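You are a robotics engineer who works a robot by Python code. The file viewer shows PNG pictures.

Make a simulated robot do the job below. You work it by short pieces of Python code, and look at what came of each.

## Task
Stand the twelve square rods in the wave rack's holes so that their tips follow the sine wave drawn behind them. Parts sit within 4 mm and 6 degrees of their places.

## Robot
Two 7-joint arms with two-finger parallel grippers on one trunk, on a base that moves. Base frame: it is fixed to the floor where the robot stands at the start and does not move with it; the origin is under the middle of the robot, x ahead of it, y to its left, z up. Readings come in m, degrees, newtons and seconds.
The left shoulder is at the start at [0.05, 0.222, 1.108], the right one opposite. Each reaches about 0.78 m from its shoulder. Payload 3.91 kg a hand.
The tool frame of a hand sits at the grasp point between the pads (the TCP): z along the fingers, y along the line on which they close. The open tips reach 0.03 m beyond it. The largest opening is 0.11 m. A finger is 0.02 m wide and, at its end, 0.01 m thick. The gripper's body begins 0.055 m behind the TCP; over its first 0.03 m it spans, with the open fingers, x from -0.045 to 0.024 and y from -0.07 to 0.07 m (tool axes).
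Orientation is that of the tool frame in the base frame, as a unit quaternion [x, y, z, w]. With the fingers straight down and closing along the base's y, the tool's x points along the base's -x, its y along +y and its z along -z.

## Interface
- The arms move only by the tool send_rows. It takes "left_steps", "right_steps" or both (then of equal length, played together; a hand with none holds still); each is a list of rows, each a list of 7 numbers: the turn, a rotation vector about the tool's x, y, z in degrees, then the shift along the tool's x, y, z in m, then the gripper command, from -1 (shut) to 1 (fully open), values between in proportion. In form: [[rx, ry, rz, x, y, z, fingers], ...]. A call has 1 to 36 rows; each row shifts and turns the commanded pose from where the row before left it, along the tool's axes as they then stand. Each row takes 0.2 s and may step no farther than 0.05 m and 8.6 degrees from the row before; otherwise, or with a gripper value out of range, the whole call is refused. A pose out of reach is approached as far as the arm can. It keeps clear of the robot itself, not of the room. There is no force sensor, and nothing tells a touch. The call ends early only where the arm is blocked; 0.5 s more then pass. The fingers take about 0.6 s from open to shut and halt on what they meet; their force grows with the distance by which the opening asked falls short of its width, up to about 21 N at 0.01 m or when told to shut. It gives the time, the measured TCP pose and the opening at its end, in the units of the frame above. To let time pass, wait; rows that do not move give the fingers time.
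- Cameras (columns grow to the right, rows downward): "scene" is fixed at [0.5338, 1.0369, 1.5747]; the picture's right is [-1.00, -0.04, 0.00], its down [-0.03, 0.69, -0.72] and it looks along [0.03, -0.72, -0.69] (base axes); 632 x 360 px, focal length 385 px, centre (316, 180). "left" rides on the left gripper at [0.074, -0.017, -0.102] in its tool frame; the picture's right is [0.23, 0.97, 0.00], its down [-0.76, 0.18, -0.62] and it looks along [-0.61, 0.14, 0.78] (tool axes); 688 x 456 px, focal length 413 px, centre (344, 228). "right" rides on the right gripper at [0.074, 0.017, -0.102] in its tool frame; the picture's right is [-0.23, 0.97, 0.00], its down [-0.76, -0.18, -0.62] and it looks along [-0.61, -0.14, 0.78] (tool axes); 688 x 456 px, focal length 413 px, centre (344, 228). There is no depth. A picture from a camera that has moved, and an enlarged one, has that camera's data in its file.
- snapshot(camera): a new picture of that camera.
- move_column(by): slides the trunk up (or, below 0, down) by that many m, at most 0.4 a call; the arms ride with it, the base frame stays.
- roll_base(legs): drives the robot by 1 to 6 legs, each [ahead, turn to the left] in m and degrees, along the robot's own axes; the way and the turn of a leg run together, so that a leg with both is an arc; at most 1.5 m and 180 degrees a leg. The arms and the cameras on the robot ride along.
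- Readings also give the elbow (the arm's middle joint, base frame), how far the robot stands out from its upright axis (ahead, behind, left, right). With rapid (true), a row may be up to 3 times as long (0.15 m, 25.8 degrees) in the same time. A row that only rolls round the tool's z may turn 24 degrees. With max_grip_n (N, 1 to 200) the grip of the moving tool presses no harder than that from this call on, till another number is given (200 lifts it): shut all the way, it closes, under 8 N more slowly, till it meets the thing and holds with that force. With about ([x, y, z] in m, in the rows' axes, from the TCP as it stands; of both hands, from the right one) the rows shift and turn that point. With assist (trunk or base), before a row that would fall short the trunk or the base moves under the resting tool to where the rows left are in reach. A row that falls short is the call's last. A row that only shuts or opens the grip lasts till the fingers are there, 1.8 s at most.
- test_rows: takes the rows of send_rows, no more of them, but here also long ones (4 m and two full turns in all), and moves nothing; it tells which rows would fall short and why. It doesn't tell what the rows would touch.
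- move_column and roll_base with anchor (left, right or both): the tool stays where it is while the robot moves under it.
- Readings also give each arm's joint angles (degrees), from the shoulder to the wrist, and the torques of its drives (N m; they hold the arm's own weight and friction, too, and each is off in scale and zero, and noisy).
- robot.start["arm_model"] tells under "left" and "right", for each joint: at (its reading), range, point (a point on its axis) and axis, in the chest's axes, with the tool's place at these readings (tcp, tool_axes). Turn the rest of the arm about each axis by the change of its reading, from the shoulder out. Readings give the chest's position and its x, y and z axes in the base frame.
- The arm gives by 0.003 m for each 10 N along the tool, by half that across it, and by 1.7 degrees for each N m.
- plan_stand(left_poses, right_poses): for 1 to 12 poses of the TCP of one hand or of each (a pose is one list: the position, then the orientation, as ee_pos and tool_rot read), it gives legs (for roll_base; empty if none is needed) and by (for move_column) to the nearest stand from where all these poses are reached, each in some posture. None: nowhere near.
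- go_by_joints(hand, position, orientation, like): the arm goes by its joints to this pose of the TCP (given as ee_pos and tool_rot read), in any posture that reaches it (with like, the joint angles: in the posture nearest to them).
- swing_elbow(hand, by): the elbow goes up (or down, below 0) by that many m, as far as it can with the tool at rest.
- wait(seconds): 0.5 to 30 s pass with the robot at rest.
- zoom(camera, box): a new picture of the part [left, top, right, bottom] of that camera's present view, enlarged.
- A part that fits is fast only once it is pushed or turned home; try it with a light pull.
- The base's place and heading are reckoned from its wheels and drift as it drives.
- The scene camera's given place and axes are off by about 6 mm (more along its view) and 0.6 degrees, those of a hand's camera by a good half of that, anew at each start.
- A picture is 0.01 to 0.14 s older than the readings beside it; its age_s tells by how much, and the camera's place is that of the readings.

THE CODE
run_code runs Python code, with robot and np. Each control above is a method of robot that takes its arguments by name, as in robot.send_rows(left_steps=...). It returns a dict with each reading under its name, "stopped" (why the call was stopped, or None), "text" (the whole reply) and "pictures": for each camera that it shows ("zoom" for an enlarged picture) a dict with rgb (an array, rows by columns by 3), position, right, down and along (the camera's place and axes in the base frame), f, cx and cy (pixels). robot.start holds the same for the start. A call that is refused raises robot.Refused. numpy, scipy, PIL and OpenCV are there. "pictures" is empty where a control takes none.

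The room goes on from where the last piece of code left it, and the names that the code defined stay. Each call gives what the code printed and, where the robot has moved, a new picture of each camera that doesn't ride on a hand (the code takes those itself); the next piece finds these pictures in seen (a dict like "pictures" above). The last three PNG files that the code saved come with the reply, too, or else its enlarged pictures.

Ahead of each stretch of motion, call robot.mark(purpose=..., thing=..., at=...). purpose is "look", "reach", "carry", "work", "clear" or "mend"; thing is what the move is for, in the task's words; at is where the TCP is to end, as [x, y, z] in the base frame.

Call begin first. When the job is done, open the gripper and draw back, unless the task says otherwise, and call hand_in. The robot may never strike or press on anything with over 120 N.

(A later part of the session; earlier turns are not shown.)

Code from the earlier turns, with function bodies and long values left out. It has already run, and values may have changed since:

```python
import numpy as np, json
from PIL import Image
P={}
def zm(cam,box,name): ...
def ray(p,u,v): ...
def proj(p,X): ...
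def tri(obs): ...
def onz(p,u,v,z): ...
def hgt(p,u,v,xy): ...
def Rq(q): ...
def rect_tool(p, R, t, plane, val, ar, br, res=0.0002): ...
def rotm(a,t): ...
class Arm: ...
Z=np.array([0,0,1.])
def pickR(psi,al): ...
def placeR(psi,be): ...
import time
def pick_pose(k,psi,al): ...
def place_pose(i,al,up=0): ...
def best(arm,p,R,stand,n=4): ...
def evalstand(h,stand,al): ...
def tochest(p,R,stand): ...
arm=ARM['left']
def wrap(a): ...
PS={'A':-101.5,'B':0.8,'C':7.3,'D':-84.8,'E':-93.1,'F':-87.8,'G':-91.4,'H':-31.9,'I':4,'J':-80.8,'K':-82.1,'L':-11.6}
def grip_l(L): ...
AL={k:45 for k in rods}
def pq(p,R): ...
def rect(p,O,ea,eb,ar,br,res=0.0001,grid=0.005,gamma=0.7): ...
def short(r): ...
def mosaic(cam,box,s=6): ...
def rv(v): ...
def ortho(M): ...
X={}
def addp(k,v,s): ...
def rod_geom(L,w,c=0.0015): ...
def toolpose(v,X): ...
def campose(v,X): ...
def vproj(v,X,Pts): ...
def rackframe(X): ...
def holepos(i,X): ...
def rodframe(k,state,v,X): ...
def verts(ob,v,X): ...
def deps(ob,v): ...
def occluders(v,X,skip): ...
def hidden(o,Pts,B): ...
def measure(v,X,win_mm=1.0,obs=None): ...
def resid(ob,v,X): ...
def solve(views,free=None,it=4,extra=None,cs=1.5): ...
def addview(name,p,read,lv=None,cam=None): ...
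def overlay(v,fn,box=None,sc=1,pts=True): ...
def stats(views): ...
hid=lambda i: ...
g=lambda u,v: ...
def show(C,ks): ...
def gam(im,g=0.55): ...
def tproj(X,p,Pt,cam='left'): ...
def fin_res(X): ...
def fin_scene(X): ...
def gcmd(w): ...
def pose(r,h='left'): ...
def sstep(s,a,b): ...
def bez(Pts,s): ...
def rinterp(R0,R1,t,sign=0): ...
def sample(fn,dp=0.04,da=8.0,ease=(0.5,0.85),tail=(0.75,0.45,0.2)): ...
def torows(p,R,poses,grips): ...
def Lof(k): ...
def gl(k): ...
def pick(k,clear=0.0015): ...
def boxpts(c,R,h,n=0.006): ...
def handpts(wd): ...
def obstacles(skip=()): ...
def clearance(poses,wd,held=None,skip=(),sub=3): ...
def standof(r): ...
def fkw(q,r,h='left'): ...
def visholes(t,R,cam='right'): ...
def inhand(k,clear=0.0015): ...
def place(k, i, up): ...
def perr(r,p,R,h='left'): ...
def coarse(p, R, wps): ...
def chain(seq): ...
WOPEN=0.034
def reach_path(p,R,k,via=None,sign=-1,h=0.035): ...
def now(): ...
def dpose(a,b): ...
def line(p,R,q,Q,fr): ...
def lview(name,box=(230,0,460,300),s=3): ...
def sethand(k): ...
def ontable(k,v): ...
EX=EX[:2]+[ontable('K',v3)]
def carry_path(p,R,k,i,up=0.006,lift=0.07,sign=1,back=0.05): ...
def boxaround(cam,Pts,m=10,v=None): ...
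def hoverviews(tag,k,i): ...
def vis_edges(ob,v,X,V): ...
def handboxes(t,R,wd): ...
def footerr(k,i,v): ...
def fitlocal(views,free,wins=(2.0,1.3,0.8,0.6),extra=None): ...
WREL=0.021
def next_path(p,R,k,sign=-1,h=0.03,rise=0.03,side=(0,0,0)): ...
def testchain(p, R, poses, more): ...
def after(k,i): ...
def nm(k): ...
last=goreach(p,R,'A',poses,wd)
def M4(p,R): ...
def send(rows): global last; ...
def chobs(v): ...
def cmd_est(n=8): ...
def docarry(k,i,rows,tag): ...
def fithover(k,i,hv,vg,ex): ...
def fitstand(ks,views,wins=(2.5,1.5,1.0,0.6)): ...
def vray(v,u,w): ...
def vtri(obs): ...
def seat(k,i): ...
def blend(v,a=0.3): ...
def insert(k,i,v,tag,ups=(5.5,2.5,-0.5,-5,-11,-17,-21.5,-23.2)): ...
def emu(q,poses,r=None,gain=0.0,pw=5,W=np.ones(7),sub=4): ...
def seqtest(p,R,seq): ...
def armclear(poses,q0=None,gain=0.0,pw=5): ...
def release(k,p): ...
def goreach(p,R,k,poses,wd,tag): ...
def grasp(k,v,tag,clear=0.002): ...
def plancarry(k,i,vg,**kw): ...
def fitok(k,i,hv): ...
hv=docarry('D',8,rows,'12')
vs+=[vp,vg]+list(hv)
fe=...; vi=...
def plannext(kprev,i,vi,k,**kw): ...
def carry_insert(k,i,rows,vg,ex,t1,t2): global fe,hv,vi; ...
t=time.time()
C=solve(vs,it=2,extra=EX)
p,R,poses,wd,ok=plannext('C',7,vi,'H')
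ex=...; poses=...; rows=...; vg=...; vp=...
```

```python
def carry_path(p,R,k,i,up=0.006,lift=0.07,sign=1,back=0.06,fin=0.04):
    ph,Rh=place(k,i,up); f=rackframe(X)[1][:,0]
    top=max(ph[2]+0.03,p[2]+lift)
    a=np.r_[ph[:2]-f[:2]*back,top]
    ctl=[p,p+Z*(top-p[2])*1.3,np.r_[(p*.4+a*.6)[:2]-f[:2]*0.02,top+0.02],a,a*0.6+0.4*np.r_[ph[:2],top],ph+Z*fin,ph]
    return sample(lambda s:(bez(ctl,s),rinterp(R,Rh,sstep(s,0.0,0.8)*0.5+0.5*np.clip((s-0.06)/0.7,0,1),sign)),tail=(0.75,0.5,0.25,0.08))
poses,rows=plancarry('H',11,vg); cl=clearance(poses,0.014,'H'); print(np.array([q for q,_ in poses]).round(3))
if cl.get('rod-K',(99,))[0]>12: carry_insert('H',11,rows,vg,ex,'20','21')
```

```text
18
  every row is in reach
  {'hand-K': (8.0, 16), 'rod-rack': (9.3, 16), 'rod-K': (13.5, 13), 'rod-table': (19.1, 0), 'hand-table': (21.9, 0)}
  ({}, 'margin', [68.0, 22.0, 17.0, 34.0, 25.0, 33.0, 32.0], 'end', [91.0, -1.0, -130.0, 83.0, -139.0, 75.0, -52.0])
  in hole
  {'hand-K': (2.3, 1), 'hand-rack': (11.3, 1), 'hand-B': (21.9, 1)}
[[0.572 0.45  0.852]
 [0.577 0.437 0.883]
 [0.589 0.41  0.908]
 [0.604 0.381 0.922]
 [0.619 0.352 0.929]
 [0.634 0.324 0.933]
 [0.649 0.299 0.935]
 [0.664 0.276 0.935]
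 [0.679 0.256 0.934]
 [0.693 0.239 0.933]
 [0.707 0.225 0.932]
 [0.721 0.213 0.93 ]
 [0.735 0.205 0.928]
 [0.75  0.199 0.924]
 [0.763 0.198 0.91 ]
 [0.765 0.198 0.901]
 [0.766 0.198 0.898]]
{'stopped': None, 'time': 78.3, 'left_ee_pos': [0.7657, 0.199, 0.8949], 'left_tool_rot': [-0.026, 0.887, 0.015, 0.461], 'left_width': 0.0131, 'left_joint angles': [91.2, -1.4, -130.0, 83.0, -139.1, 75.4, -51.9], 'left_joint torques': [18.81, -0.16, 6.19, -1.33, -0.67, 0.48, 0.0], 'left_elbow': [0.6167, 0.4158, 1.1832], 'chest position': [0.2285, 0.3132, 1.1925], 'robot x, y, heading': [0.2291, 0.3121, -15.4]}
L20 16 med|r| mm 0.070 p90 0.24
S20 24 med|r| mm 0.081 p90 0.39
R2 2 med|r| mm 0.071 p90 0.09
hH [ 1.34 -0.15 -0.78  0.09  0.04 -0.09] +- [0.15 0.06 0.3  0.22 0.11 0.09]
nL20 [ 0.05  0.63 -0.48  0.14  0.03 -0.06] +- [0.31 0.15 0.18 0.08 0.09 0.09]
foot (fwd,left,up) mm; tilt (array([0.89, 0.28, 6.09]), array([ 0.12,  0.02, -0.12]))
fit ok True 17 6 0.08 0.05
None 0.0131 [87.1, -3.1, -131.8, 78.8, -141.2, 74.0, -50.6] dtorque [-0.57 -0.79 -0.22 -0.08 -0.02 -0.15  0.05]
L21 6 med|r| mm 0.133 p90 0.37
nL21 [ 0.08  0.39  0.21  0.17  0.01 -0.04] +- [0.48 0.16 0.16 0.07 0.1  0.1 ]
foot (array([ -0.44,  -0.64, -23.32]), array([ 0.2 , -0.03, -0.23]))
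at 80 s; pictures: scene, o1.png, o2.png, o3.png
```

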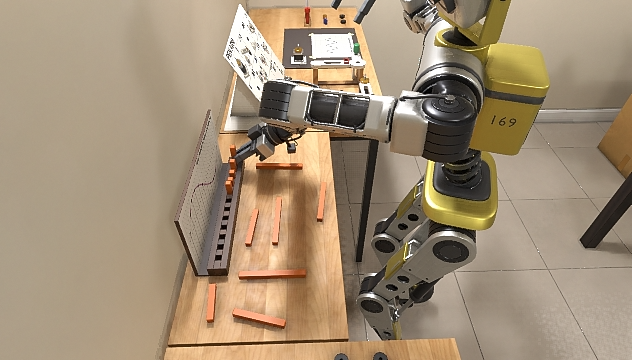

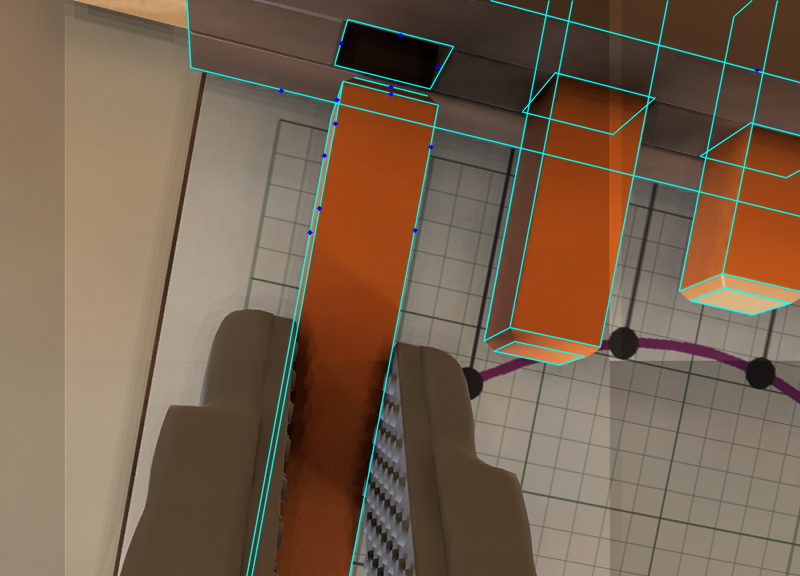

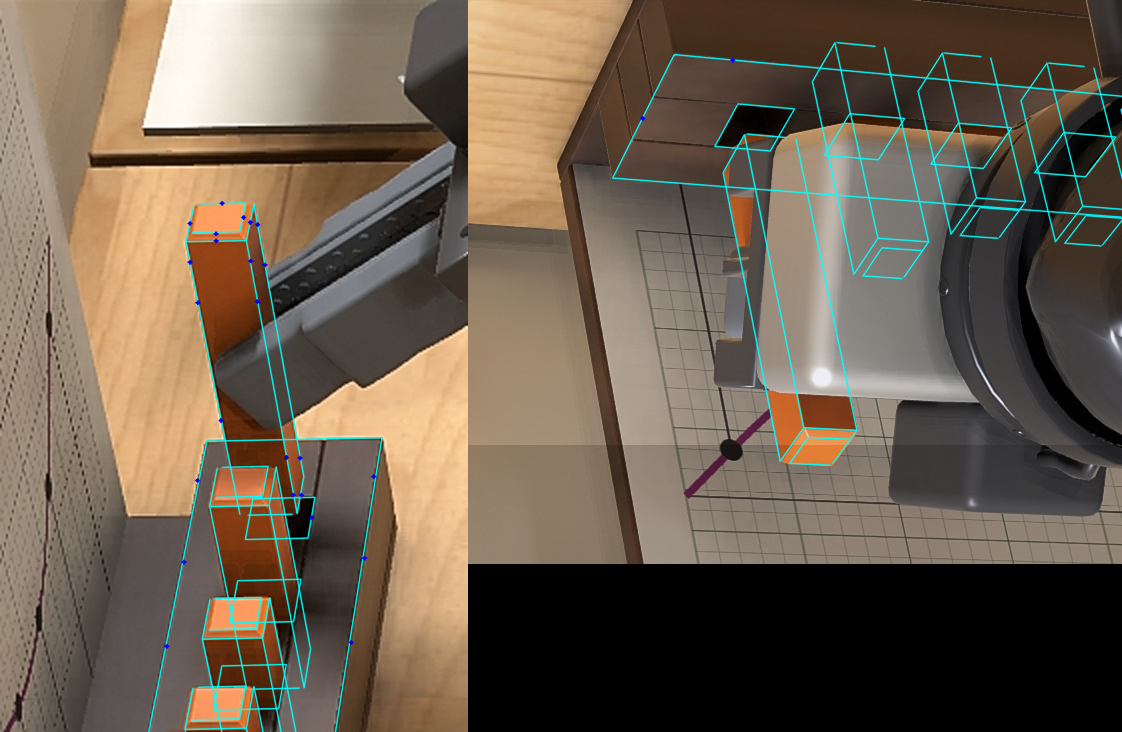

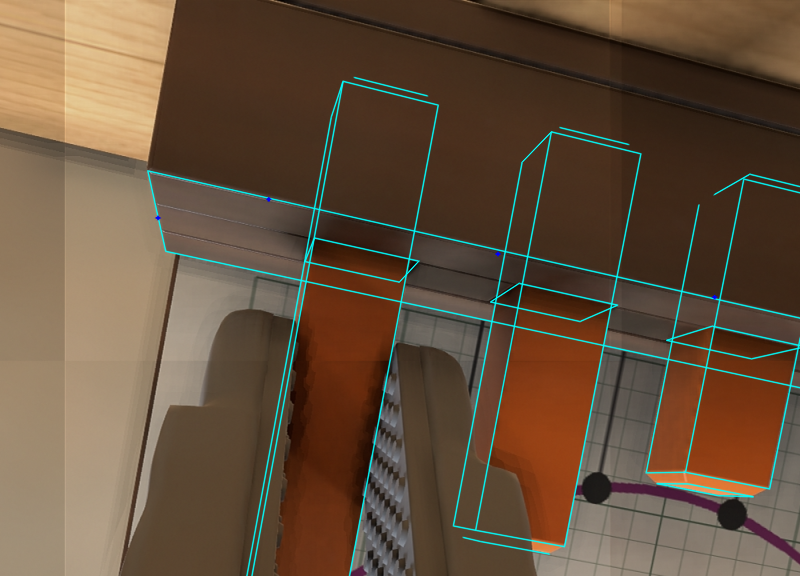

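```python
im=P['left0']['rgb']; Image.fromarray(gam(im[110:230,170:570],0.6)).resize((1400,420),Image.BICUBIC).save('o1.png')
Image.fromarray(gam(P['L1']['rgb'][380:700,1050:2064],0.8)).save('o2.png')
Image.fromarray(gam(P['right0']['rgb'][40:200,290:688],0.6)).resize((1393,560),Image.BICUBIC).save('o3.png')
```

```text
at 80 s; pictures: o1.png, o2.png, o3.png
```

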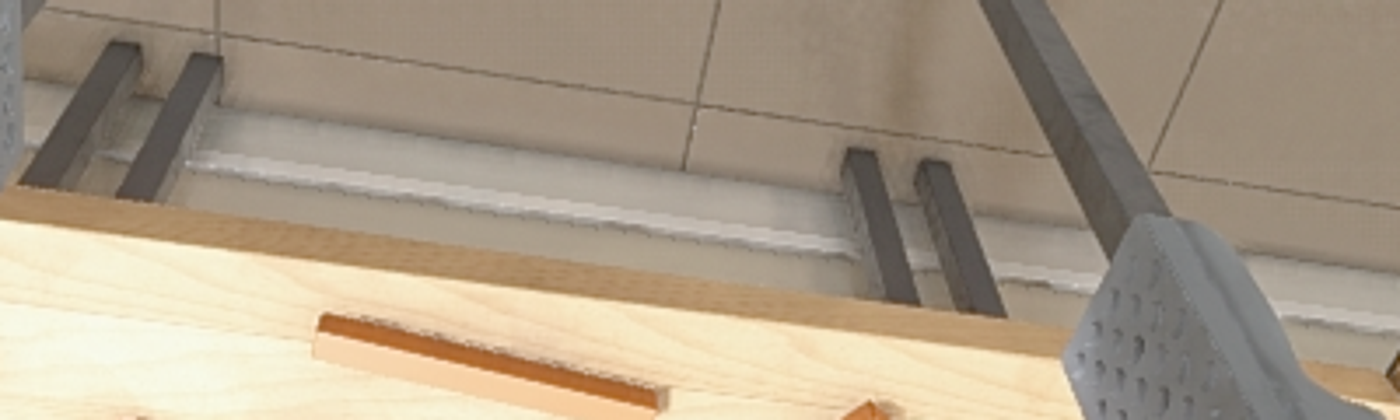

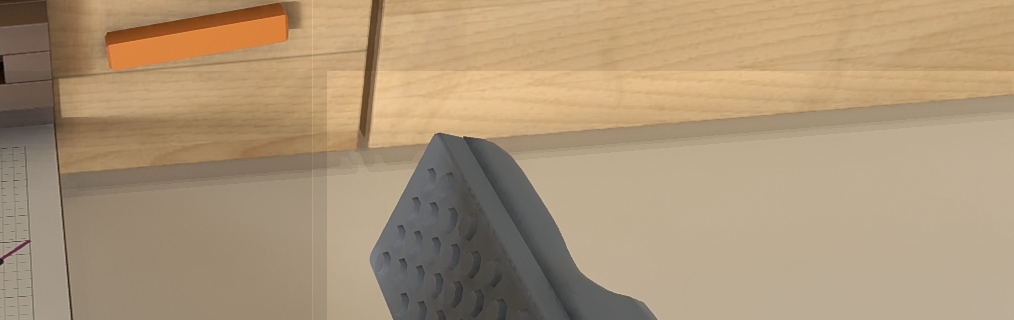

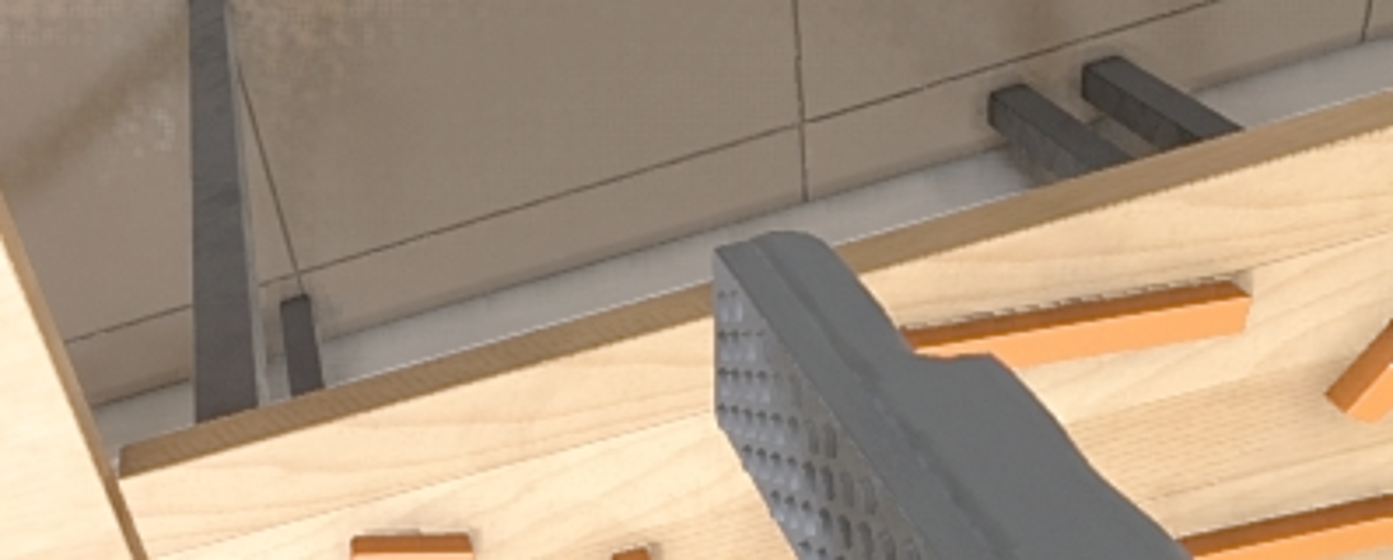

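```python
o,Rr=rackframe(X)
for u,v in [(222,105),(685,171),(1250,252)]: print(Rr.T@(onz(P['left0'],170+u/3.5,110+v/3.5,0)-o))
for u,v in [(805,203),(330,340),(1365,42)]: print(Rr.T@(onz(P['right0'],290+u/3.5,40+v/3.5,0)-o))
_obs=obstacles
def obstacles(skip=()):
    B=_obs(skip); o,R=rackframe(X); B['wall']=(o+R[:,0]*.21+Z*.3,R,np.array([.1,1,.6])); return B
def next_path(p,R,k,sign=-1,h=0.03,rise=0.03,side=(0,0,0),pull=(0,0,0),rend=0.92):
    pg,Rg=pick(k); pre=pg+Z*h-Rg[:,2]*0.006; d=-R[:,2]; p1=p+d*0.028
    top=max(p1[2]+rise,pre[2]+0.04)
    ctl=[p1,p1+d*0.07,np.r_[((p1+d*0.05)*.5+pre*.5)[:2],top]+np.array(side),pre+Z*0.05+np.array(pull),pre]
    def fn(s):
        if s<0.1: return p+(p1-p)*s/0.1,R
        s=(s-0.1)/0.9; return bez(ctl,s),rinterp(R,Rg,0.5*sstep(s,0,rend+.03)+0.5*np.clip((s-0.04)/(rend-.04),0,1),sign)
    poses=sample(fn,ease=(0.3,0.6),tail=(0.75,0.45,0.2,0.06))
    wd=[WREL if np.linalg.norm(q-p)<0.05 else WOPEN for q,_ in poses]
    return poses,wd
p,R,poses,wd,ok=plannext('H',11,vi,'J',side=(-0.09,0.06,0),pull=(-0.04,0.02,0),rend=0.85); print(np.array([q for q,_ in poses]).round(3))
```

```text
[ 0.1012 -0.3079 -0.8297]
[ 0.0967  0.1453 -0.8297]
[ 0.0913  0.7389 -0.8297]
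[ 0.0872  0.1397 -0.8297]
[ 0.0957 -0.297  -0.8297]
[ 0.0789  0.5917 -0.8297]
22
  every row is in reach
  {'hand-K': (2.9, 0), 'hand-H': (3.1, 0), 'hand-rack': (18.6, 0), 'hand-J': (25.0, 21)}
  ({'fore-wall': (0.059, 21)}, 'margin', [72.0, 20.0, 16.0, 20.0, 23.0, 34.0, 68.0], 'end', [84.0, 74.0, -121.0, 66.0, -29.0, 57.0, -104.0])
  at grasp
  {'hand-table': (2.5, 1), 'hand-L': (17.4, 1)}
  ({'fore-wall': (0.058, 22)}, 'margin', [72.0, 20.0, 16.0, 20.0, 23.0, 34.0, 62.0], 'end', [77.0, 70.0, -120.0, 61.0, -23.0, 55.0, -110.0])
ok True
[[0.756 0.197 0.873]
 [0.737 0.197 0.887]
 [0.72  0.212 0.896]
 [0.709 0.233 0.902]
 [0.701 0.258 0.906]
 [0.695 0.285 0.908]
 [0.691 0.313 0.91 ]
 [0.688 0.342 0.911]
 [0.686 0.372 0.912]
 [0.686 0.401 0.912]
 [0.687 0.431 0.912]
 [0.689 0.461 0.911]
 [0.692 0.49  0.91 ]
 [0.697 0.519 0.909]
 [0.702 0.548 0.907]
 [0.71  0.575 0.904]
 [0.72  0.602 0.9  ]
 [0.732 0.627 0.893]
 [0.746 0.645 0.884]
 [0.758 0.651 0.874]
 [0.764 0.65  0.868]
 [0.765 0.65  0.866]]
at 80 s; pictures: scene
```

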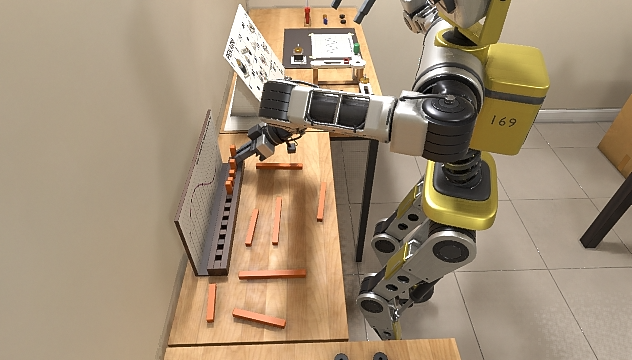

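```python
release('H',p); vp=goreach(p,R,'J',poses,wd,'22'); vg,ex=grasp('J',vp,'23'); poses,rows=plancarry('J',6,vg); print(np.array([q for q,_ in poses]).round(3))
```

```text
pre [80.2, 73.6, -117.1, 65.2, -29.4, 56.8, -104.9] [0.5069, 0.7555, 1.1721] (array([ 0.49,  0.51, -0.  ]), array([-0.14, -0.25,  0.15]))
L22 40 med|r| mm 0.119 p90 0.25
nL22 [ 0.95 -0.14  1.79 -0.06  0.06 -0.12] +- [0.09 0.15 0.25 0.09 0.08 0.04]
down None (array([-0.35, -2.39, -1.68]), array([-0.16, -0.3 ,  0.14])) [-0.001  -0.0018 -0.0012] elbow [0.5166, 0.7477, 1.1518]
shut 0.0131 [72.4, 70.3, -113.7, 61.2, -25.9, 54.8, -109.0]
L23 7 med|r| mm 0.044 p90 0.08
hJ [-0.51  0.02 -1.47  0.11 -0.18 -0.01] +- [0.25 0.13 0.46 0.27 0.17 0.21]
nL23 [-0.   -0.    0.25  0.    0.    0.  ] +- [0.5  0.5  0.43 0.1  0.1  0.1 ]
22
  every row is in reach
  {'hand-C': (7.3, 20), 'rod-rack': (7.5, 20), 'hand-board': (12.0, 5), 'rod-C': (16.0, 20), 'rod-table': (17.6, 0), 'hand-table': (20.3, 0)}
  ({}, 'margin', [70.0, 50.0, 15.0, 23.0, 10.0, 35.0, 67.0], 'end', [94.0, 27.0, -132.0, 109.0, -154.0, 76.0, -51.0])
  in hole
  {'hand-C': (2.5, 1), 'hand-rack': (10.1, 1)}
[[0.765 0.643 0.85 ]
 [0.761 0.631 0.879]
 [0.754 0.608 0.901]
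 [0.747 0.582 0.914]
 [0.741 0.556 0.923]
 [0.735 0.531 0.928]
 [0.73  0.506 0.932]
 [0.726 0.484 0.934]
 [0.723 0.462 0.935]
 [0.721 0.442 0.935]
 [0.719 0.424 0.935]
 [0.719 0.408 0.934]
 [0.72  0.393 0.933]
 [0.722 0.381 0.932]
 [0.724 0.37  0.931]
 [0.729 0.361 0.929]
 [0.734 0.354 0.928]
 [0.744 0.349 0.924]
 [0.756 0.348 0.91 ]
 [0.758 0.348 0.901]
 [0.758 0.348 0.897]]
at 87 s; pictures: scene, o1.png, o2.png
```

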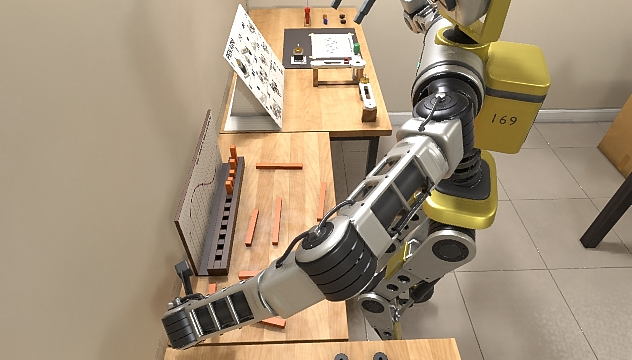

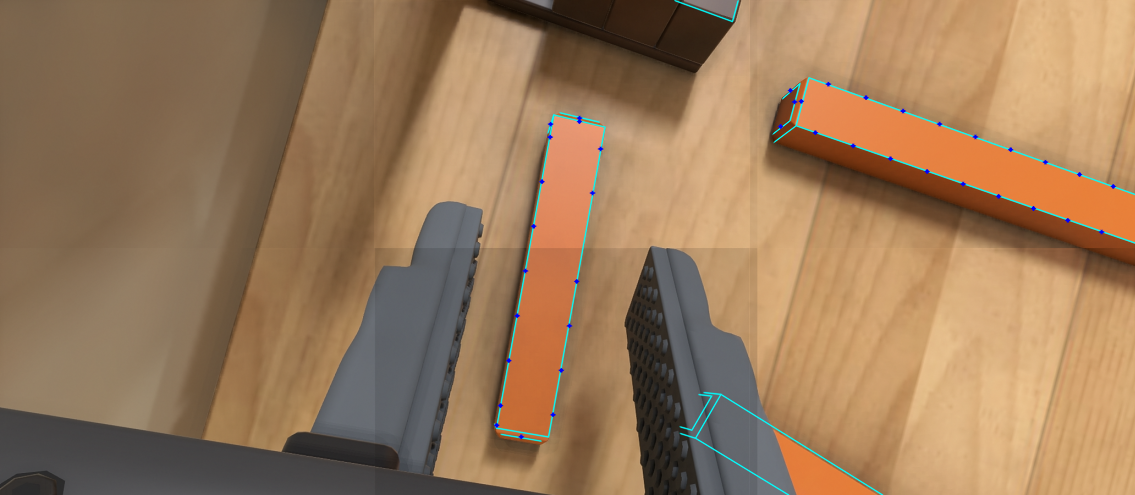

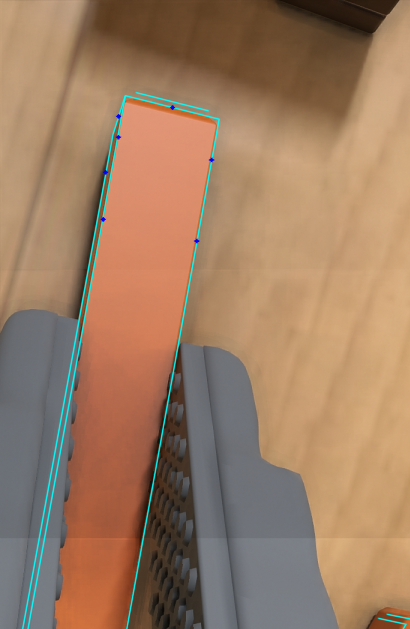

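```python
def carry_path(p,R,k,i,up=0.006,lift=0.07,sign=1,back=0.06,fin=0.04,s1=(0,0,0),s2=(0,0,0),rend=0.76):
    ph,Rh=place(k,i,up); f=rackframe(X)[1][:,0]
    top=max(ph[2]+0.03,p[2]+lift)
    a=np.r_[ph[:2]-f[:2]*back,top]
    ctl=[p,p+Z*(top-p[2])*1.3+np.array(s1),np.r_[(p*.4+a*.6)[:2]-f[:2]*0.02,top+0.02]+np.array(s2),a,a*0.6+0.4*np.r_[ph[:2],top],ph+Z*fin,ph]
    return sample(lambda s:(bez(ctl,s),rinterp(R,Rh,sstep(s,0.0,rend+.04)*0.5+0.5*np.clip((s-0.06)/(rend-.06),0,1),sign)),tail=(0.75,0.5,0.25,0.08))
poses,rows=plancarry('J',6,vg,s1=(-0.04,0,0),s2=(-0.06,0,0)); cl=clearance(poses,0.014,'J')
if cl.get('hand-board',(99,))[0]>24 and all(d>6 for d,_ in cl.values()): carry_insert('J',6,rows,vg,ex,'24','25')
```

```text
22
  every row is in reach
  {'hand-C': (7.3, 20), 'rod-rack': (7.5, 20), 'rod-C': (16.0, 20), 'rod-table': (16.7, 0), 'hand-table': (19.3, 0)}
  ({}, 'margin', [74.0, 52.0, 18.0, 19.0, 9.0, 33.0, 67.0], 'end', [91.0, 29.0, -129.0, 109.0, -155.0, 78.0, -53.0])
  in hole
  {'hand-C': (2.5, 1), 'hand-rack': (10.1, 1)}
{'stopped': None, 'time': 92.0, 'left_ee_pos': [0.7585, 0.3475, 0.897], 'left_tool_rot': [-0.027, 0.899, 0.014, 0.437], 'left_width': 0.0131, 'left_joint angles': [92.4, 27.8, -130.5, 109.3, -154.4, 76.8, -52.3], 'left_joint torques': [16.79, -0.31, 6.8, 0.12, -0.59, 0.47, 0.03], 'left_elbow': [0.6269, 0.5619, 1.196], 'chest position': [0.2283, 0.3135, 1.1957], 'robot x, y, heading': [0.2291, 0.3121, -15.4]}
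L24 33 med|r| mm 0.120 p90 0.45
S24 36 med|r| mm 0.078 p90 0.37
R2 16 med|r| mm 0.078 p90 0.23
hJ [-0.71 -0.14 -1.23  0.15 -0.14  0.18] +- [0.15 0.08 0.21 0.22 0.1  0.13]
nL24 [ 0.38  0.6  -0.11 -0.03  0.11  0.04] +- [0.21 0.1  0.13 0.05 0.08 0.08]
foot (fwd,left,up) mm; tilt (array([ 0.77, -0.26,  8.11]), array([ 0.3 ,  0.09, -0.25]))
fit ok True 24 24 0.09 0.07
None 0.0131 [87.9, 26.1, -131.5, 105.2, -157.6, 75.7, -50.1] dtorque [ 0.19 -0.11 -0.33  0.13 -0.03  0.02 -0.01]
L25 23 med|r| mm 0.072 p90 0.45
nL25 [-0.2   0.48  0.41  0.02  0.03  0.03] +- [0.36 0.2  0.13 0.04 0.08 0.09]
foot (array([ -0.17,  -0.15, -23.58]), array([ 0.26,  0.12, -0.21]))
at 94 s; pictures: scene, o1.png, o2.png, o3.png
```

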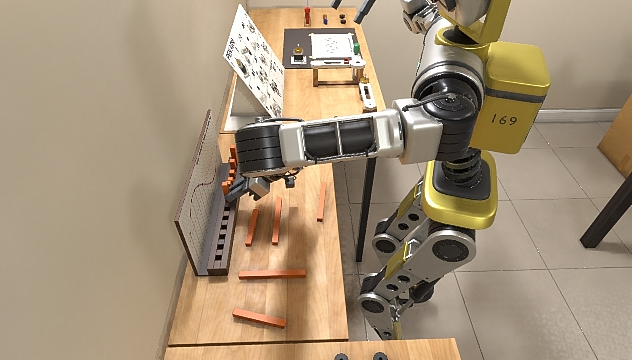

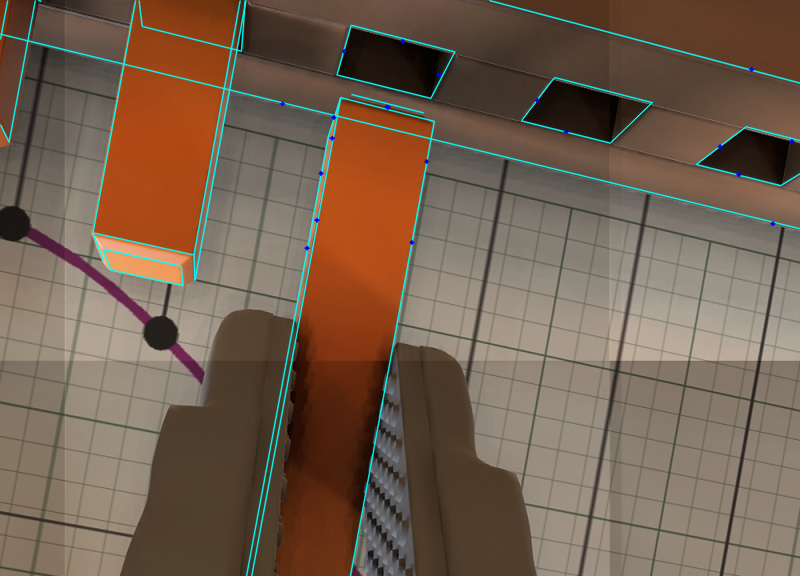

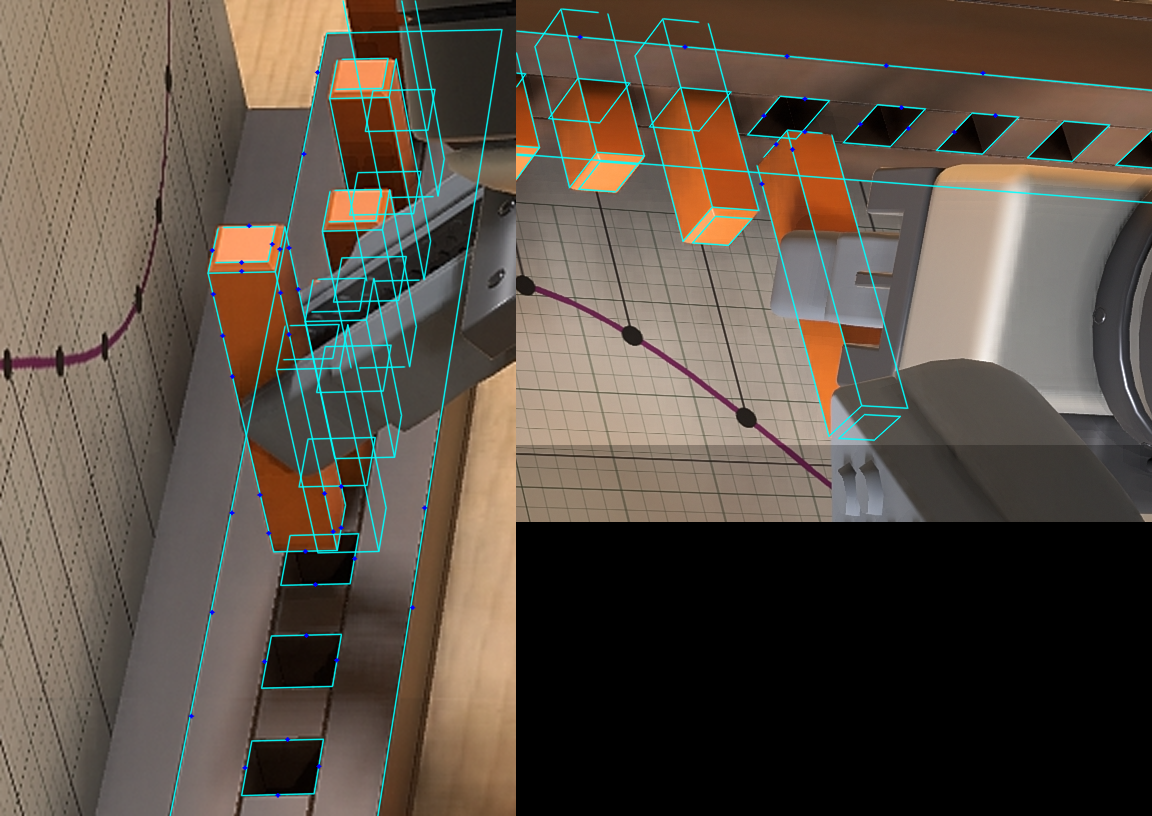

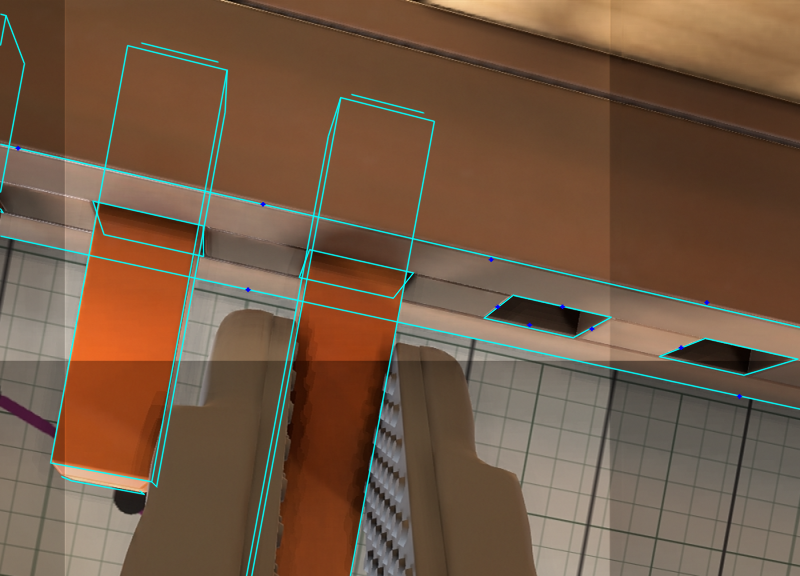

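```python
def selfmotion(p,R,seed,n=60,step=0.08):
    pc,Rc=tochest(p,R,standof(last)); lim=arm.lim.copy(); arm.lim=np.radians(np.array([[-400,400]]*7,float)); out=[]
    q,e,_=arm.ik(pc,Rc,np.radians(seed),ns=0)
    if e<1e-3:
      for sg in (1,-1):
        qq=q.copy(); prev=None
        for j in range(n):
            x,Y,Ps,As=arm.fk(qq,True); J=np.vstack([np.cross(As,x-Ps).T,As.T]); nv=np.linalg.svd(J)[2][-1]
            nv=nv*(sg*np.sign(nv[2]) if prev is None else np.sign(nv@prev)); prev=nv
            qq,e,_=arm.ik(pc,Rc,qq+nv*step,it=3,ns=0); out.append(np.degrees(qq))
    arm.lim=lim; L_=np.degrees(lim); res={}
    for q in out:
        for br,qq in (('a',q),('b',np.r_[q[:4],q[4]+180,-q[5],q[6]+180])):
            qq=qq.copy(); qq[[4,6]]=wrap(qq[[4,6]]); m=np.minimum(qq-L_[:,0],L_[:,1]-qq).min(); key=('J6+' if qq[5]>0 else 'J6-')+('L' if qq[4]<0 else 'R')
            if m>res.get(key,(-9,))[0]: res[key]=(round(m),qq.round().astype(int).tolist())
    return res
AL0=dict(AL)
for k,i in (('G',5),('E',4),('F',3),('F',2),('E',1),('G',0)):
    for al in (45,52):
        AL[k]=al; inhand(k,0.002); print(i+1,al,selfmotion(*place(k,i,-0.01),[80,35,-115,108,-160,78,-60]))
    AL[k]=45
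for k,ps in (('L',-11.6),('L',168.4),('I',4),('I',184),('B',1),('E',-93),('F',-88),('G',-91)):
    for al in (35,45):
        old=PS[k]; PS[k]=ps; AL[k]=al; print(k,ps,al,selfmotion(*pick(k),[60,50,-90,100,-80,70,-100 if abs(ps)>50 else 100])); PS[k]=old; AL[k]=45
```

```text
6 45 {'J6+L': (14, [94, 34, -131, 111, -150, 70, -57]), 'J6-R': (33, [81, 41, -114, 111, 25, -76, 111]), 'J6-L': (32, [11, 11, -21, 111, -15, -83, 40]), 'J6+R': (9, [6, -10, -5, 111, 155, 75, -162])}
6 52 {'J6+L': (22, [92, 38, -124, 110, -142, 67, -68]), 'J6-R': (34, [63, 45, -87, 110, 28, -80, 91]), 'J6-L': (26, [14, 5, -15, 109, -12, -89, 32]), 'J6+R': (6, [11, -10, -4, 109, 158, 84, -164])}
5 45 {'J6+L': (11, [97, 38, -136, 114, -153, 67, -56]), 'J6-R': (30, [81, 47, -115, 114, 23, -73, 110]), 'J6-L': (30, [18, 33, -36, 114, 0, -84, 60]), 'J6+R': (6, [4, -9, 0, 114, 158, 75, -166])}
5 52 {'J6+L': (20, [93, 44, -126, 113, -144, 65, -69]), 'J6-R': (32, [50, 49, -72, 112, 24, -81, 83]), 'J6-L': (27, [10, 4, -8, 112, -11, -88, 25]), 'J6+R': (3, [9, -9, 1, 112, 161, 84, -168])}
4 45 {'J6+L': (8, [99, 44, -138, 117, -156, 65, -57]), 'J6-R': (27, [12, 34, -28, 117, 0, -81, 55]), 'J6-L': (27, [3, 6, -5, 117, -12, -78, 24]), 'J6+R': (1, [3, -8, 4, 117, 163, 74, -170])}
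4 52 {'J6+L': (18, [95, 50, -128, 115, -146, 63, -71]), 'J6-R': (29, [20, 40, -34, 115, 13, -86, 58]), 'J6-L': (28, [8, 5, -4, 115, -8, -87, 21]), 'J6+R': (0, [8, -8, 6, 115, 164, 84, -172])}
3 45 {'J6+L': (4, [100, 50, -141, 119, -160, 63, -59]), 'J6-R': (26, [9, 40, -25, 118, 4, -78, 55]), 'J6-L': (26, [3, 27, -14, 118, -1, -79, 41]), 'J6+R': (0, [6, -23, 20, 118, 163, 70, 169])}
3 52 {'J6+L': (15, [96, 55, -130, 117, -149, 61, -73]), 'J6-R': (27, [6, 18, -6, 117, 1, -87, 29]), 'J6-L': (27, [6, 4, 3, 117, -6, -86, 15]), 'J6+R': (2, [11, -20, 20, 117, 161, 81, 170])}
2 45 {'J6+L': (1, [103, 55, -146, 120, -163, 60, -59]), 'J6-R': (24, [-1, 22, -3, 120, 0, -76, 31]), 'J6-L': (24, [0, 2, 9, 120, -6, -75, 9]), 'J6+R': (-3, [9, -25, 29, 120, 167, 71, 160])}
2 52 {'J6+L': (14, [92, 63, -125, 118, -150, 60, -79]), 'J6-R': (26, [4, 12, 4, 118, 1, -86, 18]), 'J6-L': (26, [5, 4, 9, 118, -3, -86, 10]), 'J6+R': (0, [13, -22, 28, 118, 164, 81, 162])}
1 45 {'J6+L': (-1, [91, 69, -129, 120, -165, 59, -74]), 'J6-R': (24, [85, 70, -122, 120, 15, -60, 104]), 'J6-L': (24, [-2, 5, 13, 120, 0, -75, 8]), 'J6+R': (-8, [9, -21, 32, 120, 172, 73, 158])}
1 52 {'J6+L': (13, [88, 70, -121, 118, -151, 57, -85]), 'J6-R': (26, [88, 70, -121, 118, 29, -57, 95]), 'J6-L': (25, [5, 2, 16, 118, -1, -85, 2]), 'J6+R': (-3, [15, -21, 34, 118, 167, 82, 157])}
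L -11.6 35 {'J6+L': (8, [93, 101, -139, 116, -156, 24, 62]), 'J6-R': (28, [58, 98, -109, 116, 12, -22, -101]), 'J6-L': (28, [10, 98, -65, 116, -1, -21, -83]), 'J6+R': (19, [-47, 116, -25, 116, 144, 29, 150])}
L -11.6 45 {'J6+R': (28, [-26, 100, -41, 116, 136, 33, 140]), 'J6-L': (28, [61, 97, -119, 116, -33, -25, -61]), 'J6-R': (-3, [139, 149, -150, 116, 48, -42, 171]), 'J6+L': (-3, [139, 149, -150, 116, -132, 42, -9])}
L 168.4 35 {'J6+L': (3, [62, 62, -89, 70, -87, 97, -169]), 'J6-R': (27, [79, 60, -118, 70, 105, -88, 9]), 'J6+R': (3, [45, -3, 63, 70, 110, 112, 121]), 'J6-L': (3, [45, -3, 63, 70, -70, -112, -59])}
L 168.4 45 {'J6+L': (-3, [53, 53, -74, 56, -97, 111, -175]), 'J6-R': (20, [79, 50, -126, 56, 115, -95, 2]), 'J6+R': (3, [51, 1, 70, 56, 98, 112, 127]), 'J6-L': (3, [51, 1, 70, 56, -82, -112, -53])}
I 4 35 {'J6+L': (-3, [-12, 70, -28, 127, -167, 62, 79]), 'J6-R': (17, [77, 77, -127, 127, 10, -57, -73]), 'J6-L': (1, [-5, -22, 36, 127, -1, -77, 155])}
I 4 45 {'J6+R': (-7, [52, 77, -108, 127, 171, 64, 113]), 'J6-L': (17, [52, 77, -108, 127, -9, -64, -67]), 'J6-R': (17, [-30, 20, 8, 127, 0, -57, -150]), 'J6+L': (-9, [-15, -21, 32, 127, -173, 61, -23])}
I 184 35 {'J6+L': (30, [74, 60, -109, 85, -71, 83, -142]), 'J6-R': (33, [77, 60, -112, 85, 110, -82, 38])}
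I 184 45 {'J6+L': (23, [74, 53, -113, 73, -62, 91, -149]), 'J6-R': (27, [78, 52, -120, 73, 122, -88, 30])}
B 1 35 {'J6+L': (25, [78, 2, -117, 87, -137, 77, 119]), 'J6-R': (30, [65, 7, -102, 87, 31, -85, -72]), 'J6-L': (22, [28, -1, -56, 87, -10, -92, -110]), 'J6+R': (10, [15, -13, -39, 87, 151, 86, 53])}
B 1 45 {'J6+L': (20, [78, -2, -124, 88, -144, 81, 129]), 'J6-R': (27, [66, 4, -109, 88, 23, -88, -63]), 'J6-L': (25, [29, 2, -65, 88, -18, -90, -102]), 'J6+R': (16, [15, -7, -48, 88, 147, 83, 63])}
E -93 35 {'J6+L': (19, [80, 48, -128, 125, -141, 25, 22]), 'J6-R': (19, [-13, 5, -9, 125, 35, -95, 121]), 'J6-L': (-4, [97, 33, -151, 125, -3, -18, -102]), 'J6+R': (-6, [99, 30, -153, 125, 169, 18, 88])}
E -93 45 {'J6+L': (22, [42, 60, -88, 122, -120, 27, -18]), 'J6-R': (22, [18, 56, -60, 122, 63, -39, 150]), 'J6-L': (9, [83, 49, -138, 122, -2, -10, -119]), 'J6+R': (4, [87, 46, -143, 122, 160, 11, 81])}
F -88 35 {'J6+L': (36, [53, 62, -86, 108, -95, 37, -36]), 'J6-R': (36, [12, 47, -31, 108, 70, -65, 136]), 'J6-L': (-7, [19, -30, 42, 108, -2, -115, 71]), 'J6+R': (-8, [103, 43, -155, 108, 2, 5, -109])}
F -88 45 {'J6+L': (39, [46, 65, -82, 105, -76, 30, -58]), 'J6-R': (39, [46, 65, -82, 105, 104, -30, 122]), 'J6+R': (3, [93, 54, -144, 105, 3, 11, -120]), 'J6-L': (0, [95, 52, -147, 105, -164, -12, 48])}
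G -91 35 {'J6+L': (51, [63, 62, -94, 93, -70, 41, -64]), 'J6-R': (51, [63, 62, -94, 93, 110, -41, 116]), 'J6-L': (-1, [37, -23, 58, 93, -14, -116, 58]), 'J6+R': (-1, [39, -24, 61, 93, 164, 115, -124])}
G -91 45 {'J6+L': (56, [47, 62, -76, 88, -59, 44, -80]), 'J6-R': (56, [31, 59, -53, 88, 108, -52, 105]), 'J6-L': (-3, [46, -22, 75, 88, -19, -118, 47]), 'J6+R': (2, [93, 52, -145, 88, 2, 30, -120])}
at 94 s; pictures: none, as the robot has not moved
```

```python
p,R,poses,wd,ok=plannext('J',6,vi,'G',side=(-0.02,0.02,0),pull=(-0.02,0.01,0)); print(np.array([q for q,_ in poses]).round(3))
if ok:
    release('J',p); vp=goreach(p,R,'G',poses,wd,'26'); vg,ex=grasp('G',vp,'27'); poses,rows=plancarry('G',5,vg,s1=(-0.02,0,0),s2=(-0.02,0,0))
```

```text
21
  every row is in reach
  {'hand-C': (2.9, 0), 'hand-J': (3.1, 0), 'hand-rack': (16.9, 0), 'hand-G': (24.5, 20)}
  ({'fore-board': (0.037, 20)}, 'margin', [77.0, 50.0, 16.0, 22.0, 7.0, 34.0, 89.0], 'end', [71.0, 66.0, -103.0, 93.0, -46.0, 39.0, -83.0])
  at grasp
  {'hand-table': (2.5, 1), 'hand-rack': (9.3, 1), 'hand-F': (24.8, 1)}
  ({'fore-board': (0.037, 20)}, 'margin', [77.0, 50.0, 16.0, 22.0, 7.0, 34.0, 84.0], 'end', [66.0, 62.0, -102.0, 88.0, -44.0, 37.0, -88.0])
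ok True
[[0.748 0.348 0.873]
 [0.731 0.347 0.887]
 [0.715 0.35  0.898]
 [0.707 0.355 0.904]
 [0.701 0.362 0.908]
 [0.697 0.368 0.911]
 [0.694 0.375 0.912]
 [0.692 0.382 0.913]
 [0.691 0.389 0.913]
 [0.69  0.396 0.912]
 [0.69  0.403 0.911]
 [0.691 0.41  0.91 ]
 [0.691 0.416 0.908]
 [0.693 0.422 0.905]
 [0.695 0.427 0.902]
 [0.697 0.432 0.897]
 [0.701 0.435 0.89 ]
 [0.704 0.437 0.883]
 [0.708 0.437 0.873]
 [0.711 0.436 0.866]
 [0.712 0.436 0.864]]
pre [72.3, 66.7, -104.1, 94.2, -47.1, 38.8, -82.3] [0.5315, 0.7396, 1.1399] (array([-0.  , -0.59, -0.69]), array([ 0.07, -0.28,  0.02]))
L26 38 med|r| mm 0.091 p90 0.23
nL26 [-0.18  1.11  0.52  0.1   0.19 -0.02] +- [0.06 0.16 0.2  0.07 0.06 0.04]
down None (array([-1.23,  0.1 ,  0.51]), array([ 0.22, -0.25, -0.06])) [-0.0015  0.0001  0.0008] elbow [0.5366, 0.7259, 1.1296]
shut 0.0129 [66.1, 62.8, -102.7, 88.9, -43.4, 36.3, -88.9]
L27 9 med|r| mm 0.087 p90 0.22
hG [-0.33 -0.04  0.96  0.07 -0.25 -0.09] +- [0.33 0.14 0.46 0.26 0.17 0.18]
nL27 [ 0.    0.    0.15 -0.    0.   -0.  ] +- [0.5  0.5  0.44 0.1  0.1  0.1 ]
21
  every row is in reach
  {'hand-J': (6.0, 19), 'rod-rack': (7.6, 19), 'rod-J': (16.0, 19), 'rod-table': (19.4, 0), 'hand-table': (22.0, 0)}
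  ({'fore-board': (0.04, 0)}, 'margin', [70.0, 59.0, 18.0, 22.0, 16.0, 40.0, 87.0], 'end', [96.0, 36.0, -129.0, 114.0, -148.0, 71.0, -60.0])
  in hole
  {'hand-J': (2.5, 1), 'hand-rack': (17.9, 1)}
at 101 s; pictures: scene, o1.png, o2.png
```

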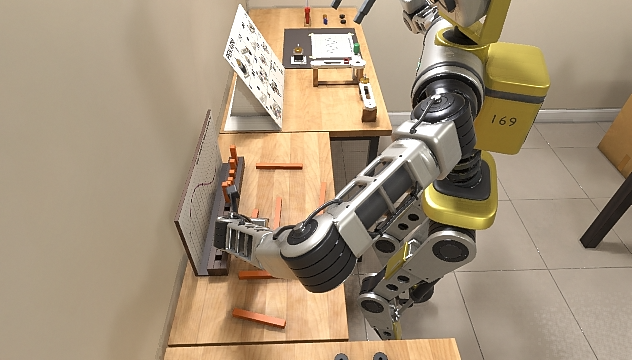

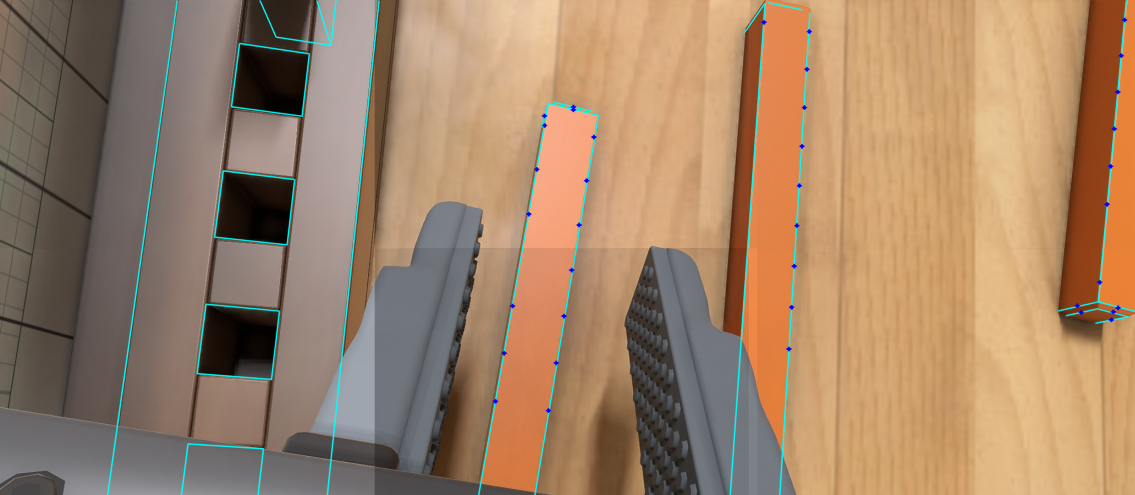

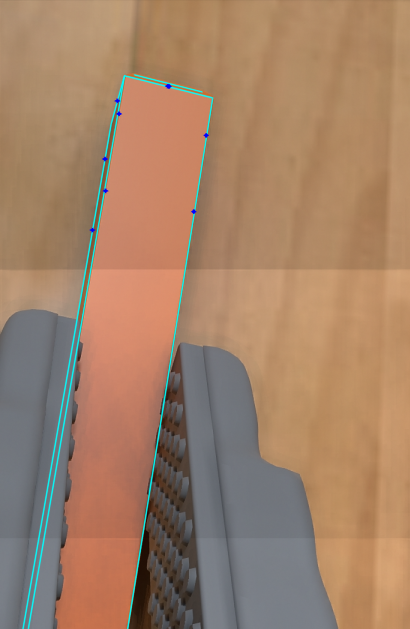

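```python
carry_insert('G',5,rows,vg,ex,'28','29')
```

```text
{'stopped': None, 'time': 105.4, 'left_ee_pos': [0.7548, 0.3773, 0.9049], 'left_tool_rot': [-0.03, 0.925, 0.014, 0.379], 'left_width': 0.0129, 'left_joint angles': [97.6, 35.4, -130.4, 113.8, -147.0, 71.1, -58.8], 'left_joint torques': [16.33, 0.32, 7.11, 0.26, -0.55, 0.32, 0.02], 'left_elbow': [0.6233, 0.6015, 1.2113], 'chest position': [0.2288, 0.3131, 1.1896], 'robot x, y, heading': [0.2291, 0.3121, -15.4]}
L28 37 med|r| mm 0.109 p90 0.36
S28 43 med|r| mm 0.125 p90 0.36
R2 33 med|r| mm 0.141 p90 0.24
hG [-0.31 -0.1   0.39  0.02 -0.29 -0.04] +- [0.15 0.06 0.21 0.2  0.09 0.08]
nL28 [-0.64  0.07 -0.49  0.01  0.04  0.03] +- [0.21 0.1  0.16 0.05 0.08 0.07]
foot (fwd,left,up) mm; tilt (array([-0.89, -0.21,  6.51]), array([0.2 , 0.05, 0.29]))
fit ok True 33 25 0.13 0.07
None 0.0129 [93.4, 34.3, -131.3, 110.6, -150.9, 69.4, -57.1] dtorque [ 0.12 -0.76 -0.36 -0.01  0.15  0.18 -0.07]
L29 25 med|r| mm 0.198 p90 0.35
nL29 [-0.32  0.51  0.05  0.08  0.05 -0.01] +- [0.29 0.17 0.17 0.05 0.09 0.08]
foot (array([  1.22,   0.68, -22.26]), array([ 0.2 ,  0.08, -0.16]))
at 107 s; pictures: scene, o1.png, o2.png, o3.png
```

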